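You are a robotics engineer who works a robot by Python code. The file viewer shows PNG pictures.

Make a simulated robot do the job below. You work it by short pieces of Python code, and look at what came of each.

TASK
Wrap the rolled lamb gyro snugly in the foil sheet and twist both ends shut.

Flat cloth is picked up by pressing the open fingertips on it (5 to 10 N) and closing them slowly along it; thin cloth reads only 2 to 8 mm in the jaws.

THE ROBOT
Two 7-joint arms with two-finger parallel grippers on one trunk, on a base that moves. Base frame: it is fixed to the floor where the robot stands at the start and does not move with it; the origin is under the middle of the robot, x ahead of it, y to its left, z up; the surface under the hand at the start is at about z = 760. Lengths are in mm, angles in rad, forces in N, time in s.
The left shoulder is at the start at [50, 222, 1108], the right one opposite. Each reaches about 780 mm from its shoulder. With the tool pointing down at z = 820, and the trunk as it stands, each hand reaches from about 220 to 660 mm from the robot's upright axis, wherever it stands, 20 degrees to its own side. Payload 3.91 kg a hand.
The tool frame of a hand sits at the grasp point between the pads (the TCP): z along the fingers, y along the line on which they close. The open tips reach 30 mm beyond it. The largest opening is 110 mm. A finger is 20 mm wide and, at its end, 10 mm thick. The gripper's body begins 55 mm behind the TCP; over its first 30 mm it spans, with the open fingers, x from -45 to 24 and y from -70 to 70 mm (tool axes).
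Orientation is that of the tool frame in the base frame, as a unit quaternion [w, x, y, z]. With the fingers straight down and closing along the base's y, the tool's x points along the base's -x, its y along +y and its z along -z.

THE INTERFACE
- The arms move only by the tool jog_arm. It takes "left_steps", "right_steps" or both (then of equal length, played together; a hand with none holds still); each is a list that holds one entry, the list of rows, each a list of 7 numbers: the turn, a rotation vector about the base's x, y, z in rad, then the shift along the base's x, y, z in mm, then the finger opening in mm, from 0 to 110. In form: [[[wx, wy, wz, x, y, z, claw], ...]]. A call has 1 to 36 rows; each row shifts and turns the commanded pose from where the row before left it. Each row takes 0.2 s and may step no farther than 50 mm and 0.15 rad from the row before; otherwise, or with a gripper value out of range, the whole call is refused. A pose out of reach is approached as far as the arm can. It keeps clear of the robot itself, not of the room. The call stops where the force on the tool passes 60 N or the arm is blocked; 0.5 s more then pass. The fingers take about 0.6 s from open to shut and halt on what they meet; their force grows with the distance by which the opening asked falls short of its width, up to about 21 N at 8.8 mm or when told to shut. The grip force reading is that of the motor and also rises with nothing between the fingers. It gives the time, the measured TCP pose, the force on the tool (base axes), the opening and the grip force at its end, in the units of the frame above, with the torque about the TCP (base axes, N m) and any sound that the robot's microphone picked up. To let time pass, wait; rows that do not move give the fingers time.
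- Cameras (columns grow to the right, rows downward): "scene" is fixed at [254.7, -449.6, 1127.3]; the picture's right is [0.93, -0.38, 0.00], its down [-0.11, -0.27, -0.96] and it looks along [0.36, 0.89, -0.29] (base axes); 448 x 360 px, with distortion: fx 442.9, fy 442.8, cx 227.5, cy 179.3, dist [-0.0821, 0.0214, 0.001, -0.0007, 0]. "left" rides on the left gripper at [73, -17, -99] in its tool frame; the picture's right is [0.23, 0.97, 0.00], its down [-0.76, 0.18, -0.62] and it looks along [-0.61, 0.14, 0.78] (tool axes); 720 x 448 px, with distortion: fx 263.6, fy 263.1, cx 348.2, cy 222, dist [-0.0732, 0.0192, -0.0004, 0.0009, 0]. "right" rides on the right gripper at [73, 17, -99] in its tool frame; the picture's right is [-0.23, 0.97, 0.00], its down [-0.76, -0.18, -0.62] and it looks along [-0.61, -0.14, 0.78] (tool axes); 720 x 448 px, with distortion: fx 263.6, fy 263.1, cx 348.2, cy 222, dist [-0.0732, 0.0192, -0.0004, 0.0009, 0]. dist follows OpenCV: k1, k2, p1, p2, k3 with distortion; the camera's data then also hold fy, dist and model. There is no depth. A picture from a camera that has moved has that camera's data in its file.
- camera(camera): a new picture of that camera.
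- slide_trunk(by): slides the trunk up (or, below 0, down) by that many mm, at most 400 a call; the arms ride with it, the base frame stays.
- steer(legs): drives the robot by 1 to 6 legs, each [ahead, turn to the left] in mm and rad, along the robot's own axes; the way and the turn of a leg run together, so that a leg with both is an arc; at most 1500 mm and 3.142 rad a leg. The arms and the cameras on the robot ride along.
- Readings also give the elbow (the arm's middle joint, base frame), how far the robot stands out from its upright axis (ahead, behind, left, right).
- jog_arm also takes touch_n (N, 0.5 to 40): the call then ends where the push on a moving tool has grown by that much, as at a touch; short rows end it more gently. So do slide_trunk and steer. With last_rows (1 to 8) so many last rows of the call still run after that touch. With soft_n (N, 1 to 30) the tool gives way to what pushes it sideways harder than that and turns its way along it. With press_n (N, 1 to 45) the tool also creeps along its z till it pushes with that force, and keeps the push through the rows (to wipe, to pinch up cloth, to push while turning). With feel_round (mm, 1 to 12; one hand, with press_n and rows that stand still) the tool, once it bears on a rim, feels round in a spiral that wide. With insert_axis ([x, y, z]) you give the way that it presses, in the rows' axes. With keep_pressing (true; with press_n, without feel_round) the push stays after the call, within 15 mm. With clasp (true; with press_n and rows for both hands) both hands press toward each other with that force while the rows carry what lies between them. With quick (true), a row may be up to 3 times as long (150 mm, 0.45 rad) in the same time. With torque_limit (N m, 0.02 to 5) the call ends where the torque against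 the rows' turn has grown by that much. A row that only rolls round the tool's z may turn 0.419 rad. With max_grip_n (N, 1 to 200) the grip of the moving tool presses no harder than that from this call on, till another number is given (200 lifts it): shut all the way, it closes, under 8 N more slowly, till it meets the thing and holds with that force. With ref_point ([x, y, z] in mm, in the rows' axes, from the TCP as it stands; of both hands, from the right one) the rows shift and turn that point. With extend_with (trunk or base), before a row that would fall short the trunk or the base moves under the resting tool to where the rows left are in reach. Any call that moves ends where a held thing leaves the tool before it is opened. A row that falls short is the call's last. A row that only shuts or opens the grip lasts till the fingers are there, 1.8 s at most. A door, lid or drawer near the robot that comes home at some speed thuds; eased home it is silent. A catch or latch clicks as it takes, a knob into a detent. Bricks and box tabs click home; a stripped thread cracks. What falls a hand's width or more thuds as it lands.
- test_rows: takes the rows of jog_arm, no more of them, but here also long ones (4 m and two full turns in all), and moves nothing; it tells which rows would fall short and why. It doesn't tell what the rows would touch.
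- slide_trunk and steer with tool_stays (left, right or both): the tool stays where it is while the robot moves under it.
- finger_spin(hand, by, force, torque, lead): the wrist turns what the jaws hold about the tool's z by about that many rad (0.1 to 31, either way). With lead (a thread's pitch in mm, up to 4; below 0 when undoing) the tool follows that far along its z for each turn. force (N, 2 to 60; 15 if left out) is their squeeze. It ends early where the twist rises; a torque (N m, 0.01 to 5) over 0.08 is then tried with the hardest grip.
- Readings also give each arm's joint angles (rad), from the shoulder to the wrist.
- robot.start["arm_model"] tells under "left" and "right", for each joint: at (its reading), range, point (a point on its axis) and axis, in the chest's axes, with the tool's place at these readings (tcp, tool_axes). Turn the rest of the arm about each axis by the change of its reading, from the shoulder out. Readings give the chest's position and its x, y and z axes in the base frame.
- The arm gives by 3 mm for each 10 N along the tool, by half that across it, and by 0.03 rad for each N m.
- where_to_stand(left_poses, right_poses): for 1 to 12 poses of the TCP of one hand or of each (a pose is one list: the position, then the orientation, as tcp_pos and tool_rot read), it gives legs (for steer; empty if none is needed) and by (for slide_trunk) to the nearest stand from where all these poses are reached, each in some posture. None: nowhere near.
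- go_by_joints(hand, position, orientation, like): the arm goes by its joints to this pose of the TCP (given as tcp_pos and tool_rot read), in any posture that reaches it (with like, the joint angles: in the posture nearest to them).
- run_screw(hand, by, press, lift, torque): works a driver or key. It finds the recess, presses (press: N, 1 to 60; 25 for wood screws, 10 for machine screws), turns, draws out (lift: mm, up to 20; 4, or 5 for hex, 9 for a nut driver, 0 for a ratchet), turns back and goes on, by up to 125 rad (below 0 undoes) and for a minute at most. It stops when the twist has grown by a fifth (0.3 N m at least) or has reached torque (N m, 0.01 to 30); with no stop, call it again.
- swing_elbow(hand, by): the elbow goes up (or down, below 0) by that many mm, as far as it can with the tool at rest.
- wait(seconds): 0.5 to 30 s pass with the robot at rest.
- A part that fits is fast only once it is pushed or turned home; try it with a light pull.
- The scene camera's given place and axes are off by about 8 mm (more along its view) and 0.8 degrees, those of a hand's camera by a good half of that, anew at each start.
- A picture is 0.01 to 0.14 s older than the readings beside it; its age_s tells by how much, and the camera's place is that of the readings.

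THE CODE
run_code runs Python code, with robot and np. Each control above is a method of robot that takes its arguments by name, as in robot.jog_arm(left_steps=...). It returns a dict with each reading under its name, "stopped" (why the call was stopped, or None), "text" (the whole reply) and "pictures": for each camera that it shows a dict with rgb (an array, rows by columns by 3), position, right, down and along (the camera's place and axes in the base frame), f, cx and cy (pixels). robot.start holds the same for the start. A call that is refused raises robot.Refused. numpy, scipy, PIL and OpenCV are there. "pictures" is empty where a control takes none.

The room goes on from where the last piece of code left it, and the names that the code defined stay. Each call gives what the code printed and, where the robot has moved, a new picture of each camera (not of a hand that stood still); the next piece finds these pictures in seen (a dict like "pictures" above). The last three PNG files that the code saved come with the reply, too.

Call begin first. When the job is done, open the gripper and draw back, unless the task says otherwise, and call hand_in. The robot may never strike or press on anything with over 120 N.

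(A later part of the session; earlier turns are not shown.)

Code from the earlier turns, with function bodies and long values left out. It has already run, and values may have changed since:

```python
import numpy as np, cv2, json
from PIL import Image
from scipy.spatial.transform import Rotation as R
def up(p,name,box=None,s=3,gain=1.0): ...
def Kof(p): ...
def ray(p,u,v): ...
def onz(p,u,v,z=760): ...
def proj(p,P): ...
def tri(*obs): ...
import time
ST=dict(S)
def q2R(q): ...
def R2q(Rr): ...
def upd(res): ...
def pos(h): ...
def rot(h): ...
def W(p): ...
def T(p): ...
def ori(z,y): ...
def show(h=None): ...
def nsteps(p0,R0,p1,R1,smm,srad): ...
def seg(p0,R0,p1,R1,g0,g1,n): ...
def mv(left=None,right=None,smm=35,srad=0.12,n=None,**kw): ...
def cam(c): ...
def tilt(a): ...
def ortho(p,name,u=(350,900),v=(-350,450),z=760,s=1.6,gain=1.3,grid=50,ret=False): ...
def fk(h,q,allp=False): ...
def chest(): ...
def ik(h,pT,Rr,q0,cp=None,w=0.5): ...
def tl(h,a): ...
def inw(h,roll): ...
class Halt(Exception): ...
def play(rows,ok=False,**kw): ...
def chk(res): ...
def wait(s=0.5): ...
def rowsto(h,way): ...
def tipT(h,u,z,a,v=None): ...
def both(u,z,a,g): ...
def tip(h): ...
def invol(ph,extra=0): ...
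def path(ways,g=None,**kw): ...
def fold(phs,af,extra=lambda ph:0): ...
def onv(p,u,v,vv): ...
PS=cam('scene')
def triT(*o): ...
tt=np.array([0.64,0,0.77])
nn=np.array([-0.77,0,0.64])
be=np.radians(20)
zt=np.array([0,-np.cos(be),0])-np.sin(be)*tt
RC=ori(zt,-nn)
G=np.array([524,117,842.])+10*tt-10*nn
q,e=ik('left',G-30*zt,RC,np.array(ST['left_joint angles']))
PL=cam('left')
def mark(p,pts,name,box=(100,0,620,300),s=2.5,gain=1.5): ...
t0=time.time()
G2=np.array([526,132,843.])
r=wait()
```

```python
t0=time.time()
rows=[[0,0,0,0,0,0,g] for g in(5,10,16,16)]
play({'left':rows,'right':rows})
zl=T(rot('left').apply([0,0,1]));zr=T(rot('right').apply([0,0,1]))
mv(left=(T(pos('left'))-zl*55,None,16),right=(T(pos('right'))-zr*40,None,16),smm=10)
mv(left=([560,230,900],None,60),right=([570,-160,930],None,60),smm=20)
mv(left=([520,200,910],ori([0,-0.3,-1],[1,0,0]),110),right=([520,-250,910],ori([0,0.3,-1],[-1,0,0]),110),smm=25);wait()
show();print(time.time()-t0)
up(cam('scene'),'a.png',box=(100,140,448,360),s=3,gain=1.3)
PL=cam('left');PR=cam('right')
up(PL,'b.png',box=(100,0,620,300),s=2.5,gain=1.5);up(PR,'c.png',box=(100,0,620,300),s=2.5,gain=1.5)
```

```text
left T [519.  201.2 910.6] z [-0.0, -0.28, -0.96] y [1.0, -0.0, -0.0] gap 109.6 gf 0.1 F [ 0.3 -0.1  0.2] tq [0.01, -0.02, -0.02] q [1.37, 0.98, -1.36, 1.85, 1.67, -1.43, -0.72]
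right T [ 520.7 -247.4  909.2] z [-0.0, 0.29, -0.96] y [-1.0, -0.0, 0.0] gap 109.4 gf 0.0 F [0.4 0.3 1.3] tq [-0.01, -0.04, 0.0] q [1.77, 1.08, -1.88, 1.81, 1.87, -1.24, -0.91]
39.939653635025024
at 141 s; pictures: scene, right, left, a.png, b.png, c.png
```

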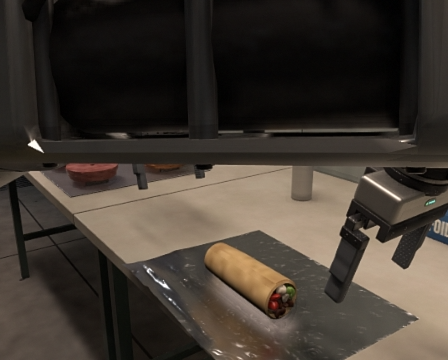

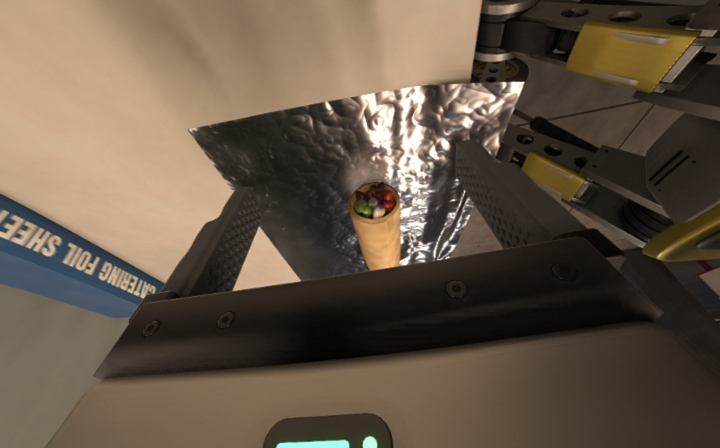

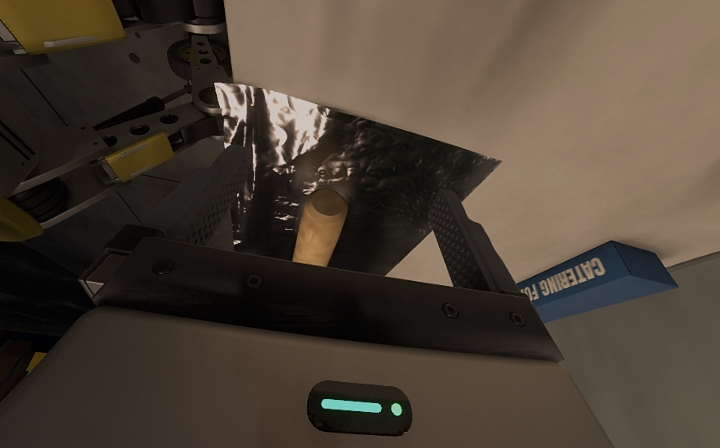

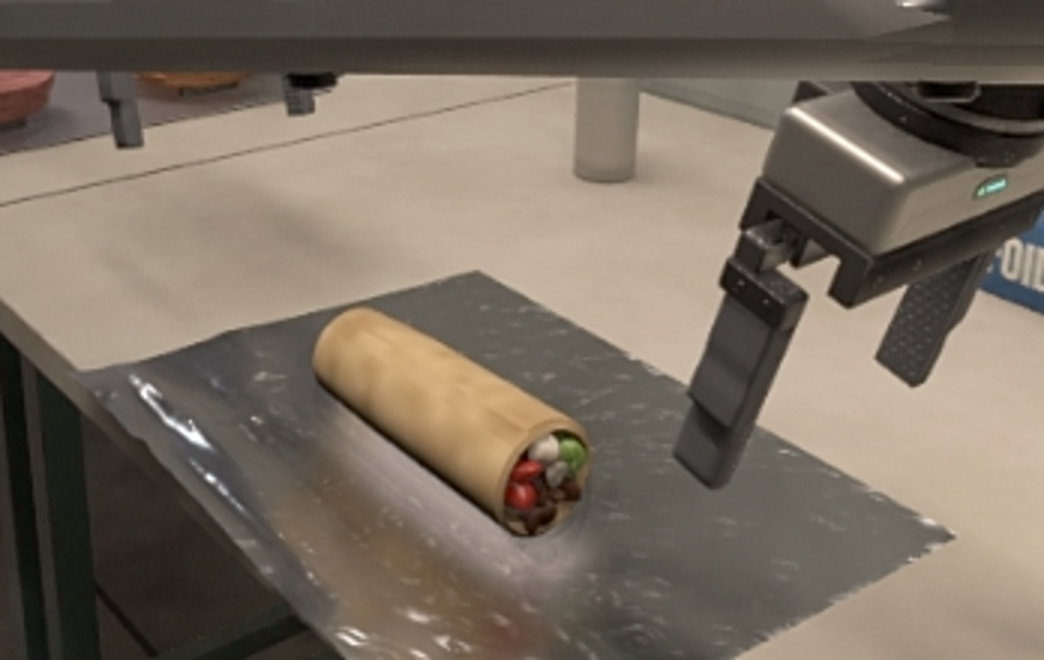

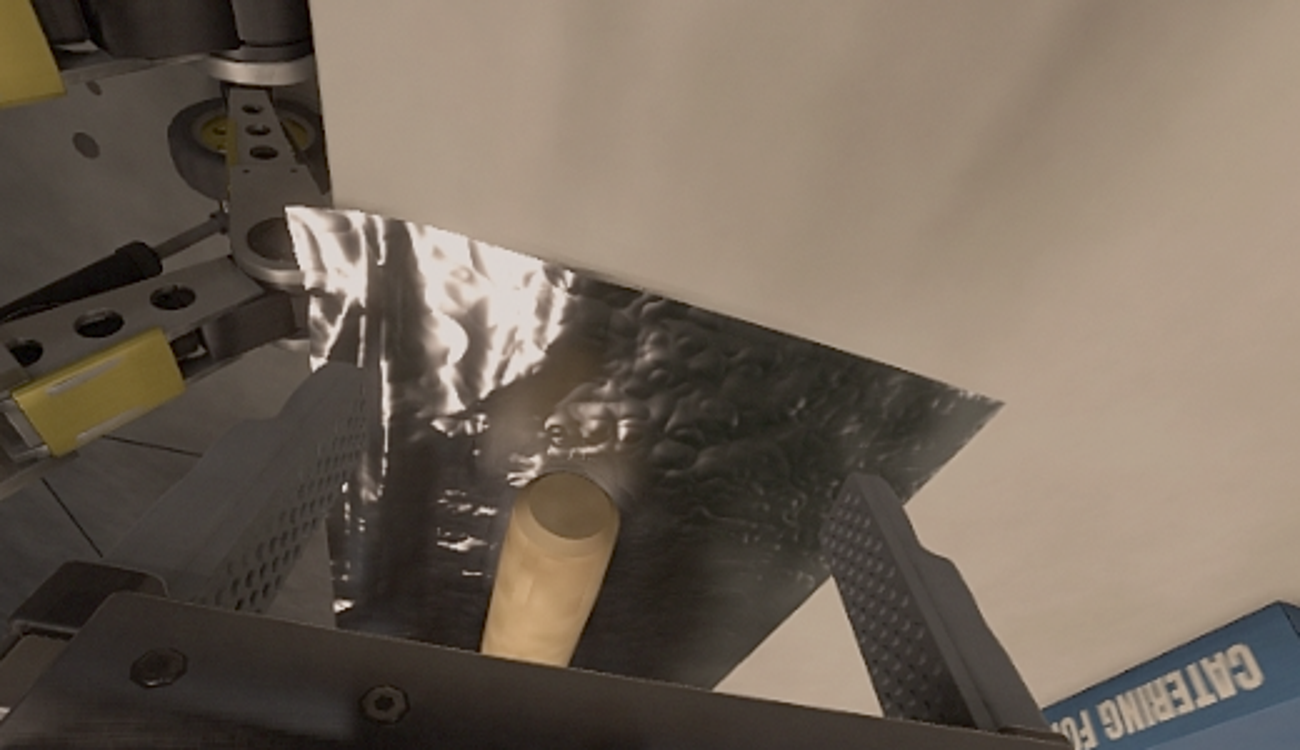

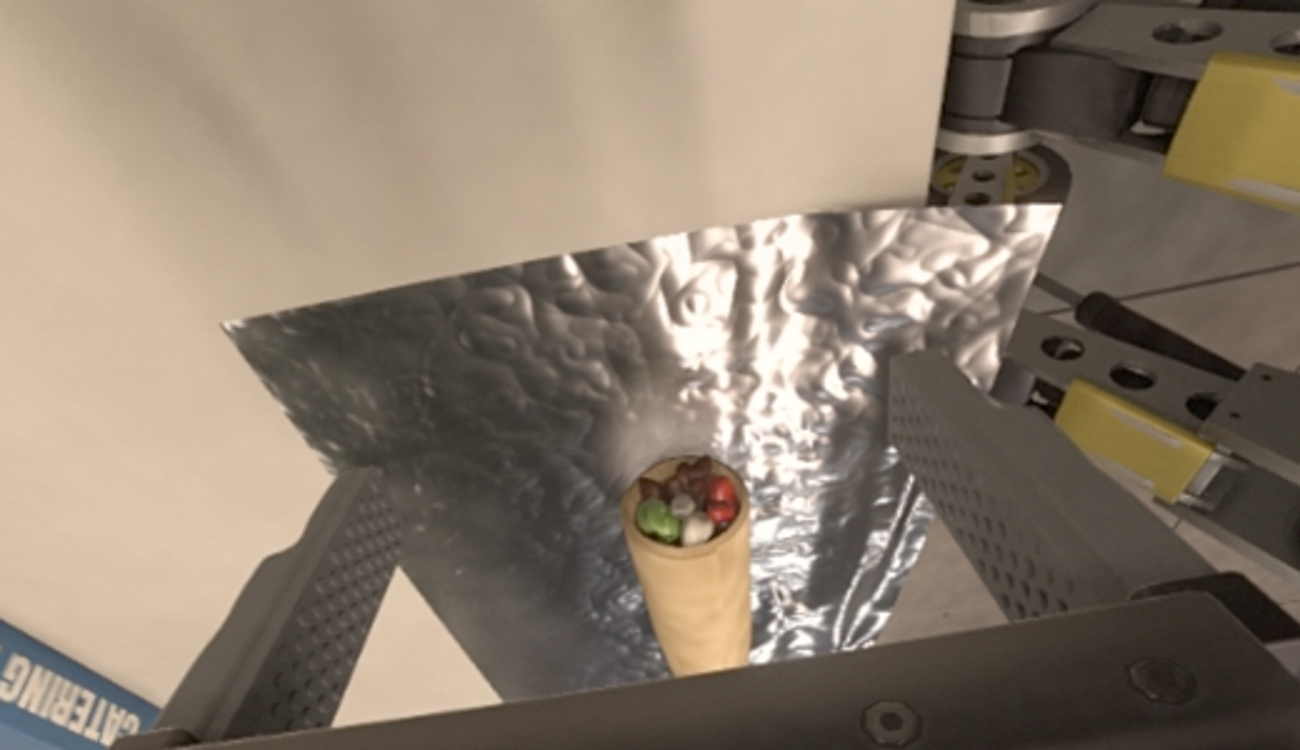

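```python
PS=cam('scene')
ortho(PL,'a.png',u=(340,720),v=(-260,200),s=2.4,z=761,grid=20,gain=1.5)
ortho(PR,'b.png',u=(340,720),v=(-260,200),s=2.4,z=761,grid=20,gain=1.5)
print('NL',triT((PL,100+286/2.5,207/2.5),(PS,100+78/3,140+373/3)))
print('FL',T(onz(PL,100+1004/2.5,404/2.5,761)),T(onz(PS,100+477/3,140+270/3,761)))
print('FR',T(onz(PR,100+219/2.5,323/2.5,761)),T(onz(PS,100+957/3,140+537/3,761)))
print('NR',[T(onz(PR,100+1062/2.5,205/2.5,z)) for z in(761,770,780)])
print('open end',triT((PR,100+685/2.5,507/2.5),(PS,100+546/3,140+479/3)),T(onz(PR,100+685/2.5,507/2.5,790)))
print('closed end',T(onz(PL,100+570/2.5,505/2.5,790)))
```

```text
NL (array([400.6, 161.4, 766. ]), [4.3, 4.3])
FL [691.  148.9 761. ] [694.1 144.7 761. ]
FR [ 668.5 -231.6  761. ] [ 669.1 -234.6  761. ]
NR [array([ 356.9, -198.9,  761. ]), array([ 362.8, -204.9,  770. ]), array([ 369.4, -211.5,  780. ])]
open end (array([ 510.6, -117.1,  797.5]), [2.2, 2.2]) [ 511.1 -104.1  790. ]
closed end [517.9  59.1 790. ]
at 141 s; pictures: a.png, b.png
```

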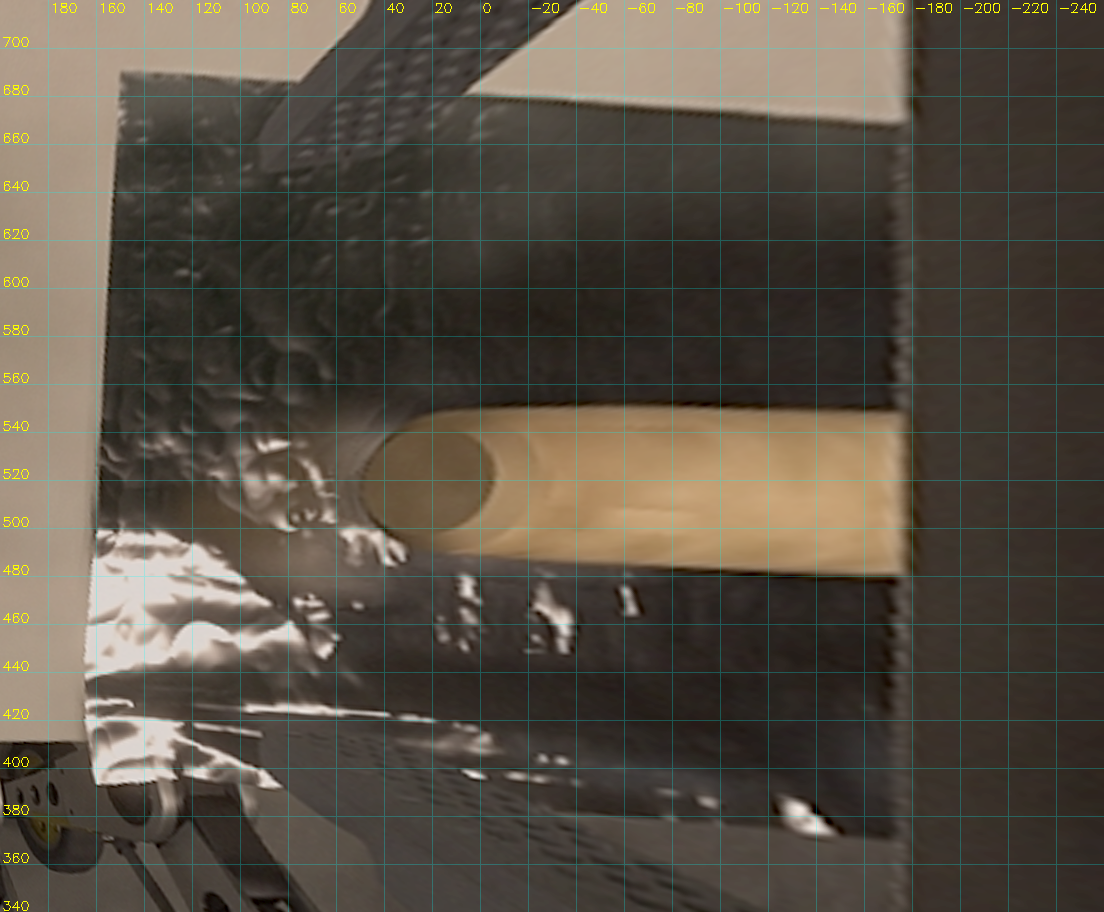

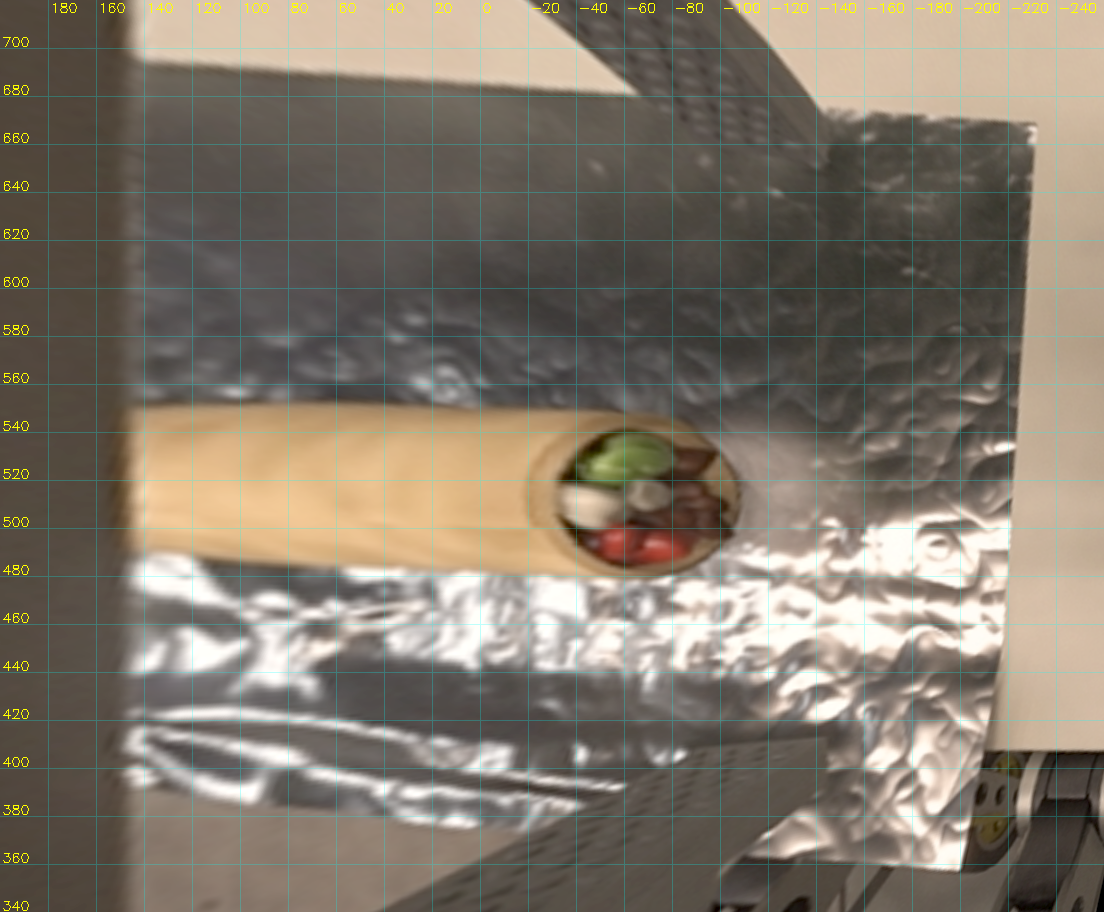

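```python
t0=time.time()
gc=W([514.3,-26.5,790]);fc=W([530,-32.4,761]);te=[W([408,100,760]),W([408,-150,760])]
TH=np.radians(14.3-3.4);RT=R.from_euler('z',TH)
gc=T(gc);fc=T(fc);print(gc,fc,T(te[0]),T(te[1]))
VC=float(fc[1])
a=np.radians(-1.1);Rg=ori([0,0,-1],[np.cos(a),-np.sin(a),0])
mv(left=([gc[0],gc[1],880],Rg,85),smm=25);wait()
mv(left=([gc[0],gc[1],835],Rg,85),smm=15);wait()
mv(left=([gc[0],gc[1],800],Rg,85),smm=10);wait();show('left')
play({'left':[[0,0,0,0,0,0,68]]+[[0,0,0,0,0,0,0]]*4},max_grip_n=12)
show('left');p0=T(pos('left'))
mv(left=(p0+[0,0,7],None,0),n=3)
mv(left=([fc[0],VC+3,p0[2]+7],tl('left',0),0),n=4);wait();show('left')
mv(left=([fc[0],VC+3,p0[2]-4],tl('left',0),0),smm=1.5,touch_n=2,ok=True);show('left')
play({'left':[[0,0,0,0,0,-0.5,0],[0,0,0,0,0,0,64],[0,0,0,0,0,0,72],[0,0,0,0,0,0,85],[0,0,0,0,0,0,85]]})
mv(left=([fc[0],VC+3,880],None,85),smm=20)
mv(left=([470,VC+150,920],tl('left',10),80),right=([470,VC-150,920],tl('right',10),80));wait()
PL=cam('left');PR=cam('right')
ortho(PL,'a.png',u=(340,720),v=(-230,230),s=2.4,z=761,grid=20,gain=1.5)
ortho(PR,'b.png',u=(340,720),v=(-230,230),s=2.4,z=761,grid=20,gain=1.5)
Image.fromarray(np.vstack([ortho(p,'',u=(480,590),v=(-130,130),s=4,z=790,grid=10,gain=1.5,ret=True) for p in(PL,PR)])).save('c.png')
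print(time.time()-t0)
```

```text
[515.   4. 790.] [531.   -0.9 761. ] [401.4 124.  760. ] [ 416.2 -125.5  760. ]
left T [515.4   3.2 800.6] z [-0.0, 0.0, -1.0] y [1.0, 0.02, -0.0] gap 85.7 gf 0.0 F [0.9 0.  0.4] tq [0.0, -0.04, 0.0] q [1.31, 0.14, -1.63, 1.43, 1.33, -1.45, -0.3]
left T [515.1   3.7 800.7] z [-0.0, 0.0, -1.0] y [1.0, 0.02, -0.0] gap 58.2 gf 11.8 F [1.6 0.1 0.1] tq [0.0, -0.01, 0.03] q [1.31, 0.14, -1.62, 1.44, 1.33, -1.45, -0.29]
left T [531.3   2.8 807.4] z [0.0, -0.0, -1.0] y [1.0, 0.0, 0.0] gap 58.2 gf 12.0 F [-0.5 -0.6 -3.4] tq [-0.01, -0.01, 0.0] q [1.32, 0.12, -1.61, 1.37, 1.34, -1.45, -0.36]
stopped: stopped in row 8 (left hand): the force on the tool changed by as much as was asked; the commanded pose now lies on the row's line, as far along as the tool got
left T [530.5   0.7 801.9] z [-0.0, -0.0, -1.0] y [1.0, -0.0, -0.0] gap 58.2 gf 11.7 F [-0.2  0.4 -2.2] tq [-0.04, 0.0, 0.0] q [1.31, 0.11, -1.61, 1.35, 1.34, -1.45, -0.37]
STOPPED stopped in row 8 (left hand): the force on the tool changed by as much as was asked; the commanded pose now lies on the row's line, as far along as the tool got
58.53774809837341
at 159 s; pictures: scene, right, left, a.png, b.png, c.png
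```

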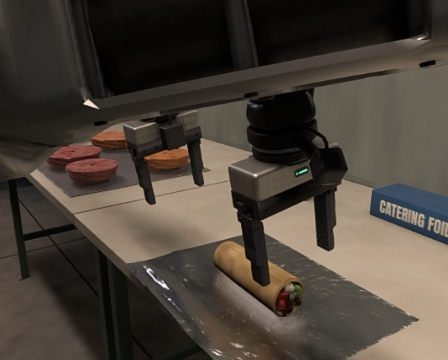

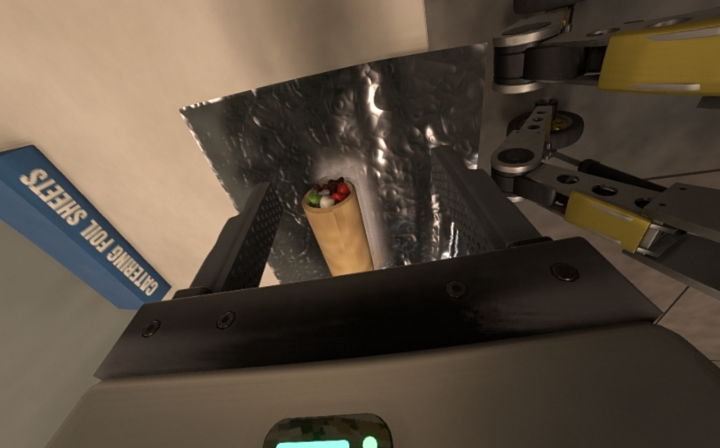

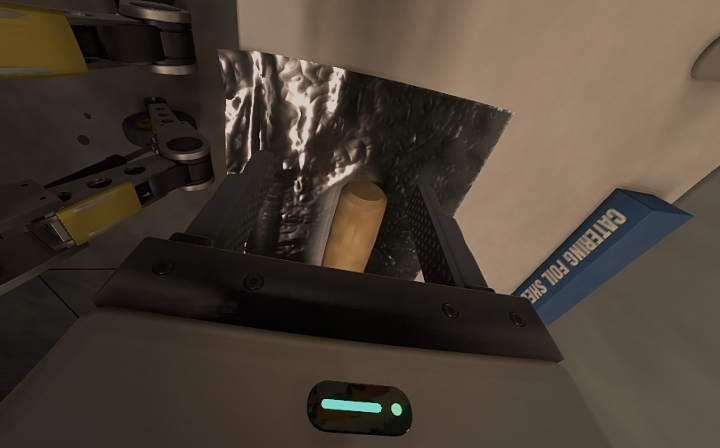

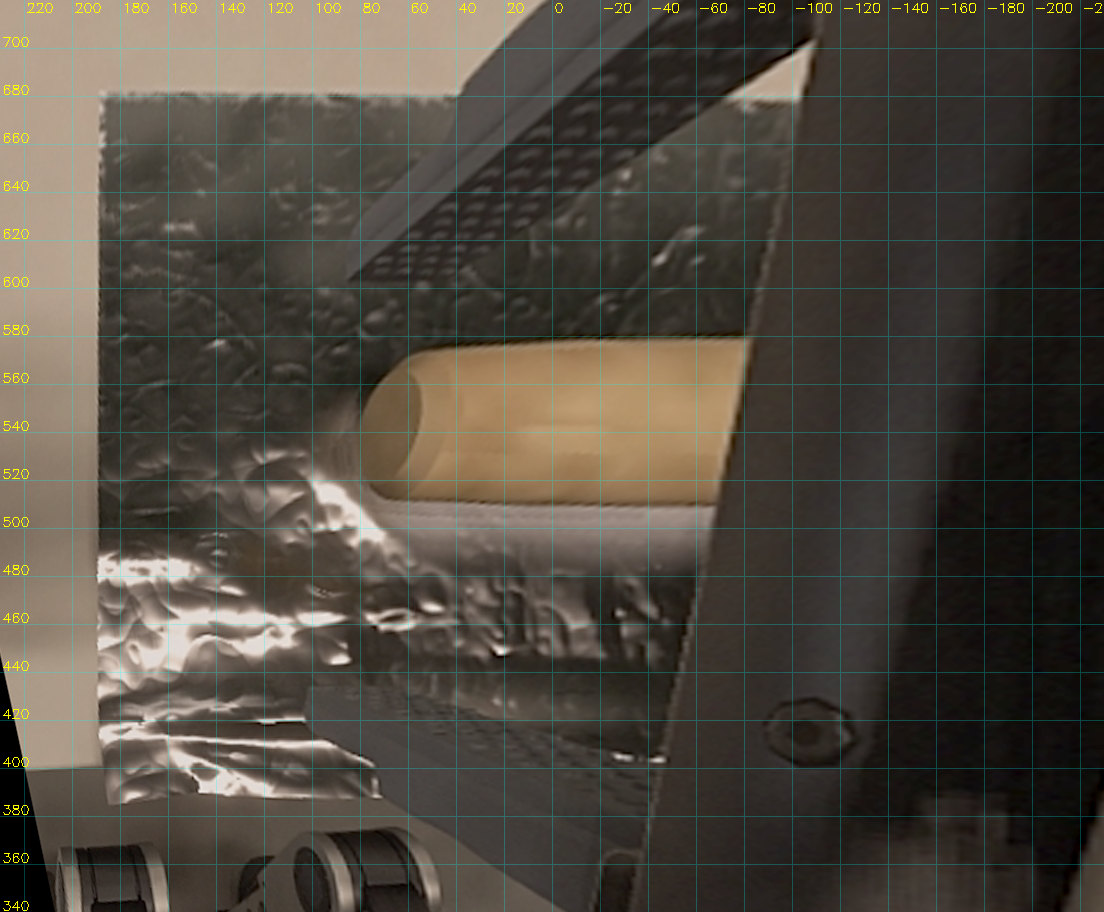

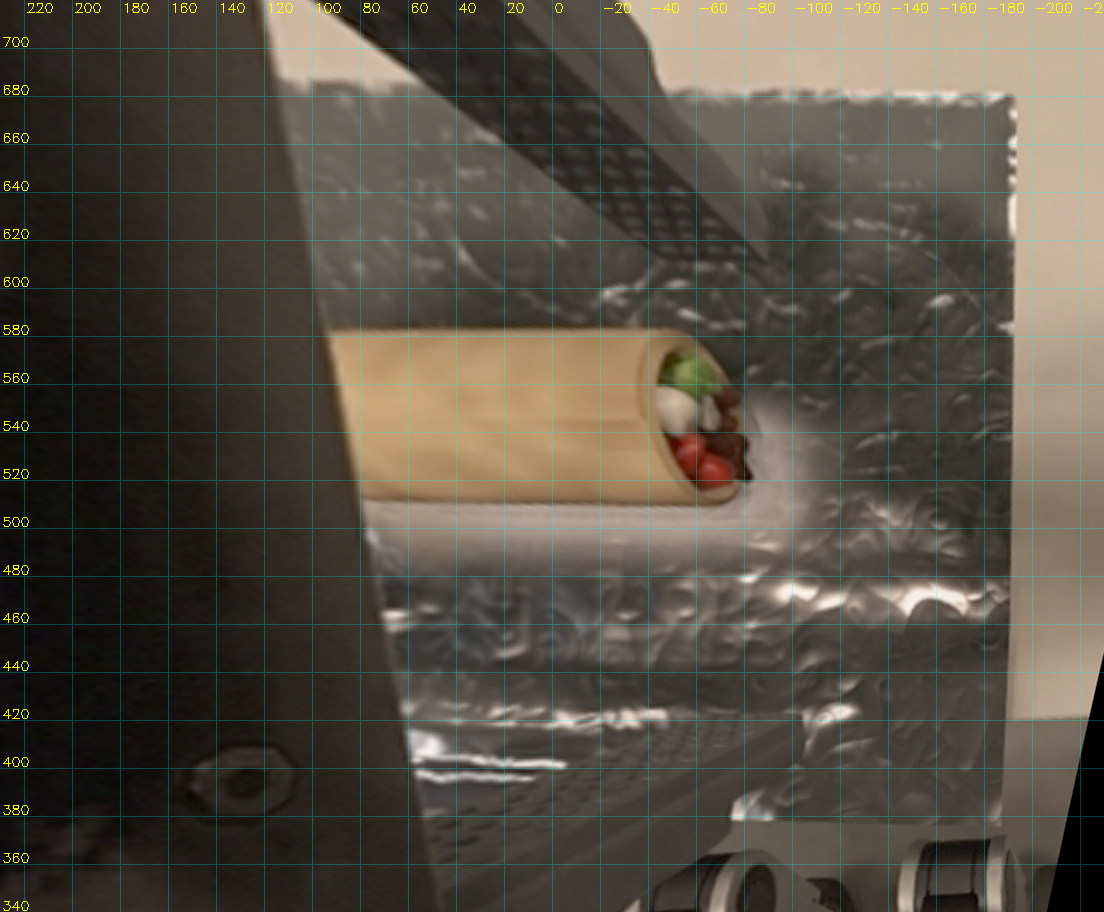

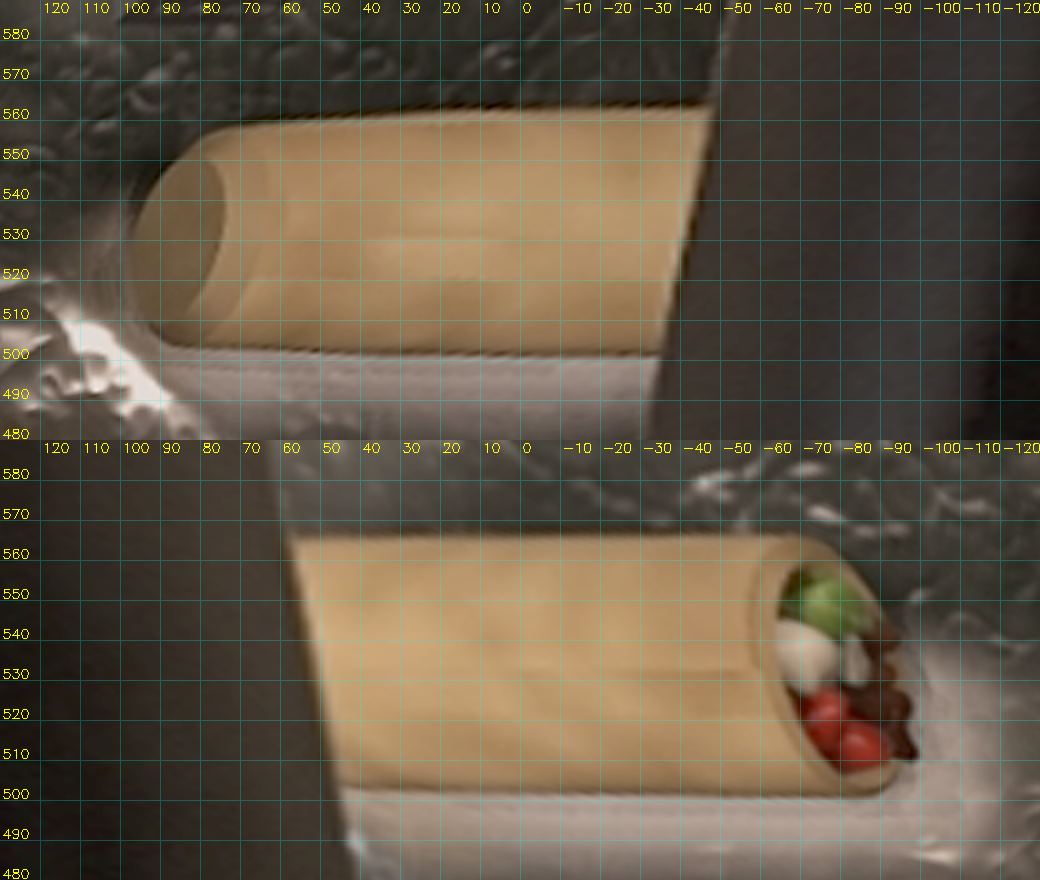

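```python
t0=time.time()
res=chk(robot.steer(legs=[[-105,0]]));print(T(ST['chest position']))
VC=3.;HS=59
way=lambda h:[(tipT(h,375,830,45),tl(h,45)),(tipT(h,360,763,70),tl(h,70)),(tipT(h,400,761,70),tl(h,70)),(tipT(h,*(440,850),40),tl(h,40)),(tipT(h,*(501,875),10),tl(h,10))]
r=robot.test_rows(left_steps=[rowsto('left',way('left'))],right_steps=[rowsto('right',way('right'))]);print(r['text'])
if 'every row' in r['text']:
    mv(**both(372,830,45,40))
    mv(**both(358,765,70,36),smm=20);wait()
    mv(**both(362,763,70,36),n=2);wait()
    show();print(tip('left'),tip('right'));print(time.time()-t0)
    mark(cam('left'),[[381,VC+HS,761]],'a.png',box=(150,0,600,300));mark(cam('right'),[[381,VC-HS,761]],'b.png',box=(150,0,600,300))
```

```text
[ -15.4   -2.  1104.3]
every row is in reach
left T [334.   62.6 774.7] z [0.94, -0.0, -0.34] y [0.34, -0.0, 0.94] gap 35.7 gf 0.0 F [-0.1  0.  -0.1] tq [-0.01, 0.01, 0.01] q [1.01, 0.31, -2.17, 2.05, -0.4, -1.84, 0.46]
right T [334.4 -56.9 773.1] z [0.94, 0.01, -0.34] y [-0.34, 0.0, -0.94] gap 36.7 gf 0.0 F [0.1 0.9 0.3] tq [-0.02, 0.0, 0.0] q [0.27, 0.51, -1.42, 2.07, -0.88, -1.51, -0.05]
[362.2  62.5 764.5] [362.6 -56.7 763. ]
6.885311841964722
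at 168 s; pictures: scene, right, left, a.png, b.png
```

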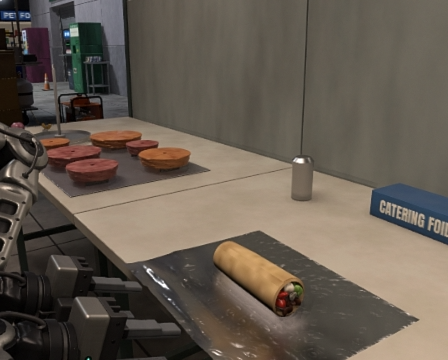

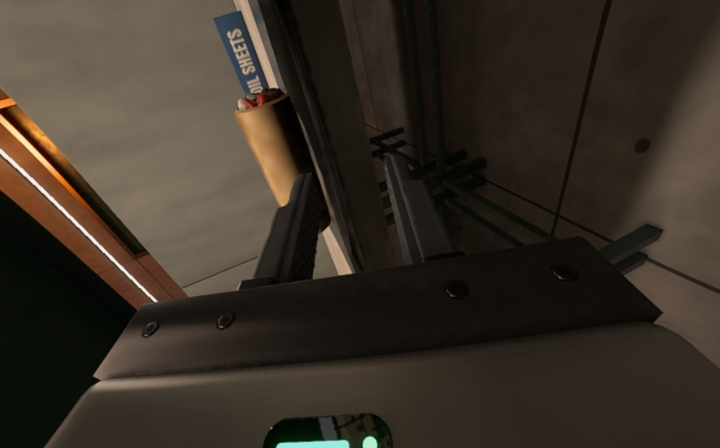

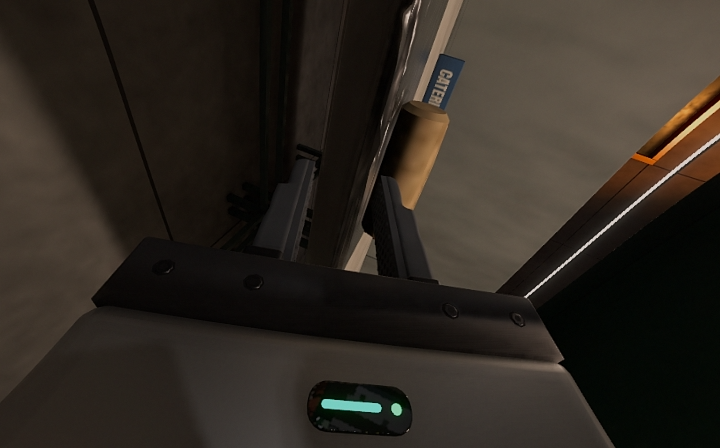

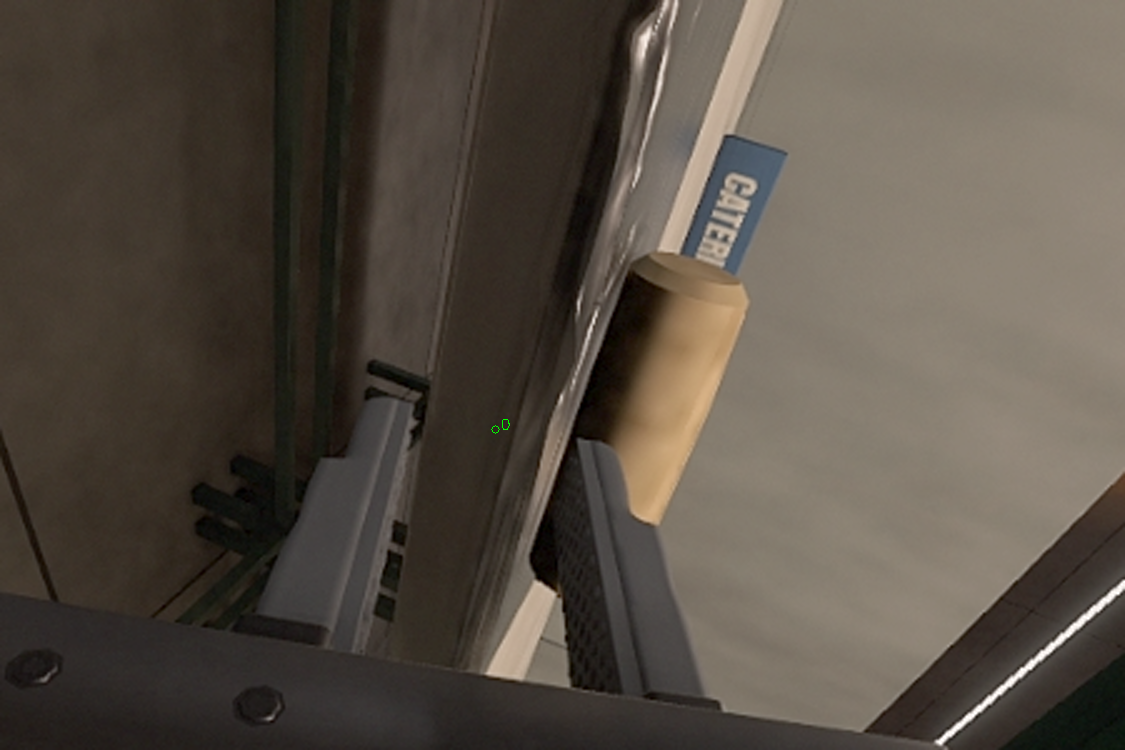

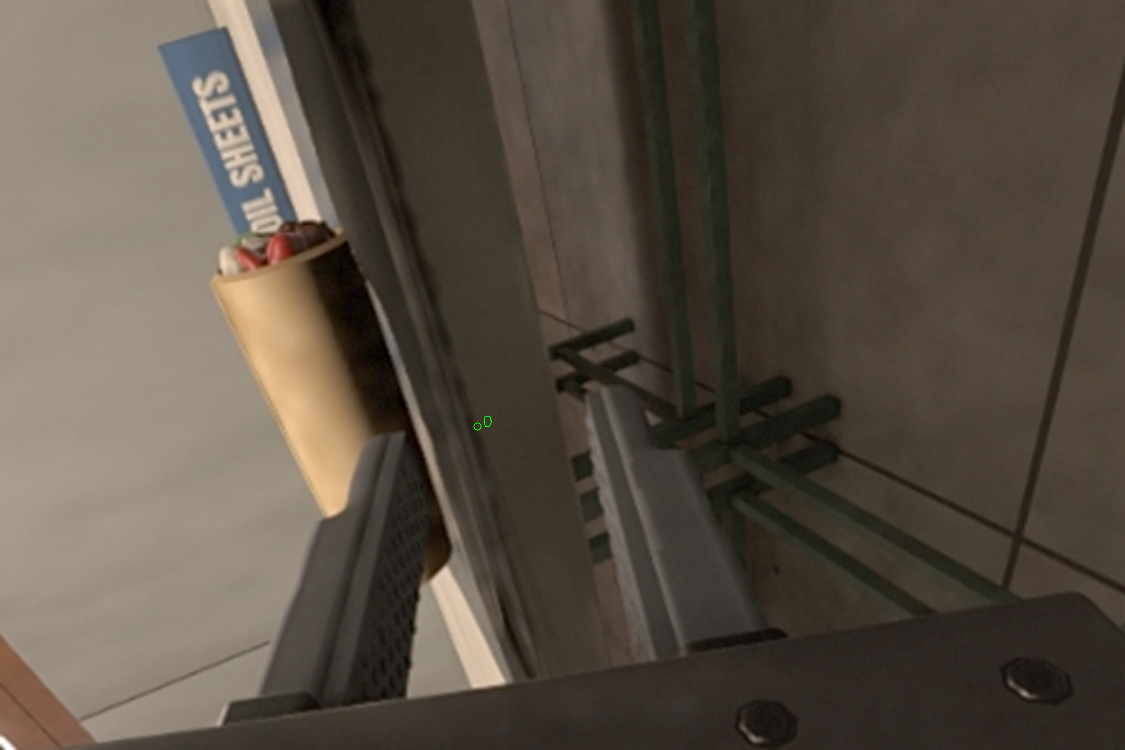

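```python
t0=time.time()
mv(**both(364,770,70,44),n=2)
mv(**both(400,767,70,44),smm=6,touch_n=4);wait()
show();print(tip('left'),tip('right'))
A=cam('left');B=cam('right')
rows=[[0,0,0,0,0,0,g] for g in(30,20,12,6,0,0,0,0)]
play({'left':rows,'right':rows},max_grip_n=10)
show();print(time.time()-t0)
up(cam('left'),'a.png',box=(150,0,600,300),s=2.5,gain=1.8);up(cam('right'),'b.png',box=(150,0,600,300),s=2.5,gain=1.8)
```

```text
left T [372.1  63.3 777.4] z [0.94, 0.01, -0.34] y [0.34, 0.01, 0.94] gap 43.5 gf 0.1 F [-0.6 -0.1 -0.3] tq [0.01, 0.0, -0.01] q [0.95, 0.38, -2.0, 1.98, -0.43, -1.68, 0.35]
right T [371.7 -57.  780.1] z [0.94, -0.0, -0.34] y [-0.34, 0.0, -0.94] gap 43.8 gf 0.1 F [-0.3  0.2  0.1] tq [0.02, -0.04, -0.04] q [0.33, 0.5, -1.35, 2.03, -0.79, -1.45, -0.07]
[400.3  63.5 767.1] [399.9 -57.1 769.9]
left T [371.7  62.8 777.3] z [0.94, 0.01, -0.34] y [0.34, 0.0, 0.94] gap 1.7 gf 10.8 F [0.4 0.5 0.2] tq [0.05, 0.02, 0.02] q [0.95, 0.38, -2.0, 1.98, -0.43, -1.68, 0.35]
right T [371.7 -57.1 780.1] z [0.94, -0.0, -0.34] y [-0.34, 0.0, -0.94] gap 1.5 gf 10.3 F [ 0.4 -0.2  0.1] tq [-0.02, -0.01, 0.03] q [0.33, 0.5, -1.35, 2.03, -0.79, -1.45, -0.07]
21.498902082443237
at 174 s; pictures: scene, right, left, a.png, b.png
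```

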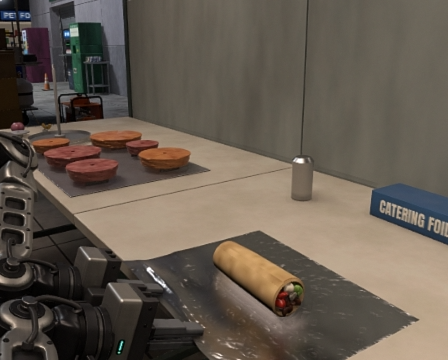

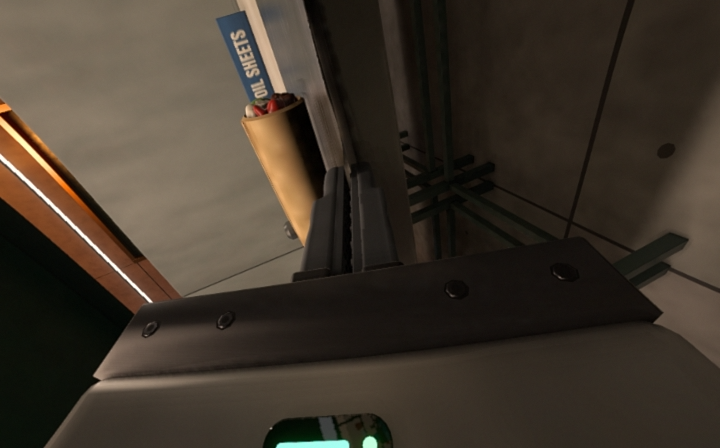

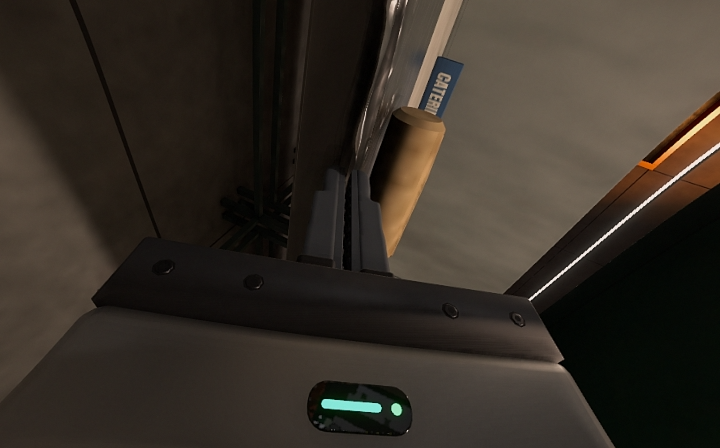

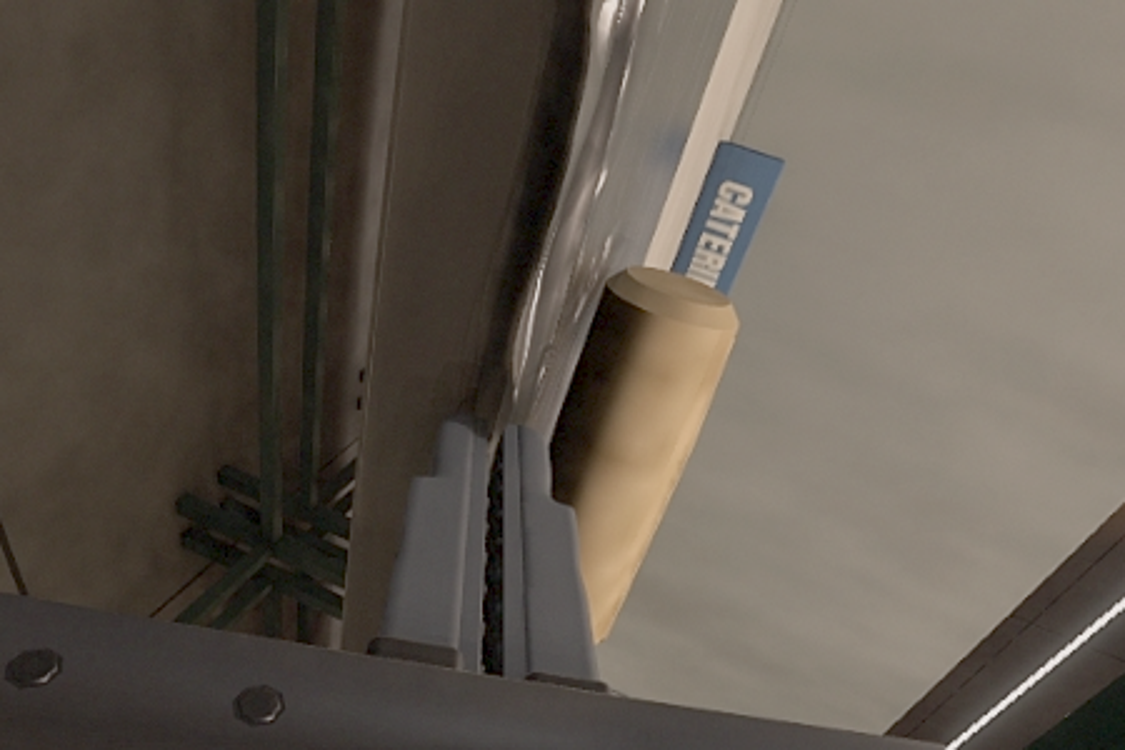

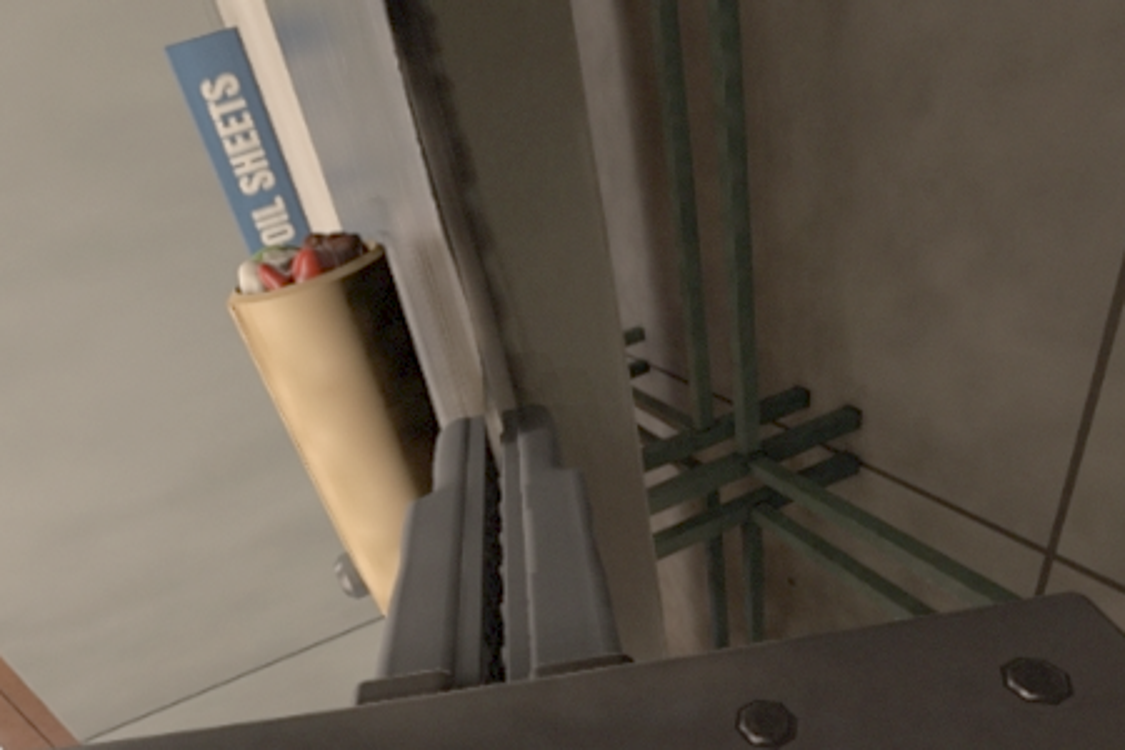

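```python
t0=time.time()
VC=3.;HS=60.;U0=531.5;L0=132.
fold(list(np.arange(8,91,4.1))+[90,90],lambda ph:70-ph*(62/90))
show();print(tip('left'),tip('right'),invol(90));print(time.time()-t0)
res=chk(robot.steer(legs=[[130,0]],tool_stays='both'));show();print(T(ST['chest position']),tip('left'),tip('right'),ST['stands out'])
way=lambda h:[(tipT(h,*invol(ph),a),tl(h,a)) for ph,a in ((110,-15),(135,-40),(160,-40),(185,-40))]
r=robot.test_rows(left_steps=[rowsto('left',way('left'))],right_steps=[rowsto('right',way('right'))]);print(r['text'])
print(time.time()-t0)
up(cam('left'),'a.png',s=1.5,gain=1.5);up(cam('right'),'b.png',s=1.5,gain=1.5)
```

```text
left T [497.6  60.6 905.2] z [0.14, -0.0, -0.99] y [0.99, 0.0, 0.14] gap 1.7 gf 11.0 F [-0.8  0.1  0.9] tq [0.03, 0.0, -0.01] q [1.37, 0.25, -1.32, 1.38, 1.21, -1.65, -0.56]
right T [499.7 -55.  904.4] z [0.14, 0.0, -0.99] y [-0.99, -0.0, -0.14] gap 1.5 gf 10.2 F [ 0.4 -0.6 -1. ] tq [-0.03, 0.0, 0.0] q [1.01, 0.22, -0.79, 1.51, 0.77, -1.98, -0.69]
[501.9  60.6 875.5] [504.  -54.9 874.7] (np.float64(501.5), np.float64(875.5761101961532))
103.03187108039856
left T [495.7  62.4 903.6] z [0.14, 0.0, -0.99] y [0.99, 0.01, 0.14] gap 1.7 gf 11.2 F [-0.6 -0.5  0.3] tq [0.02, -0.01, -0.01] q [1.28, 0.38, -1.32, 1.95, 1.22, -1.78, -0.14]
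right T [496.3 -54.4 903.6] z [0.14, 0.01, -0.99] y [-0.99, -0.01, -0.14] gap 1.5 gf 10.8 F [ 0.4 -0.4  0.5] tq [0.03, 0.0, 0.0] q [1.0, 0.44, -1.01, 2.07, 1.06, -2.01, -0.2]
[ 112.5    6.8 1109. ] [500.1  62.4 873.9] [500.5 -54.2 873.9] [435.0, 293.0, 374.0, 403.0]
left hand would fall short: row 3, 4 (row 3: joint 6 at its end (1 is at the shoulder); short by 9.0 mm and 0.0 rad; no clear posture reaches the last pose from here; it does with the base 100.0 mm ahead and 0.0 to the left; it does with the tool turned by [0.105, -0.506, 0.0] rad about the base axes; with extend_with the robot looks for a place from which the rows are in reach)
224.82146739959717
at 183 s; pictures: scene, right, left, a.png, b.png
```

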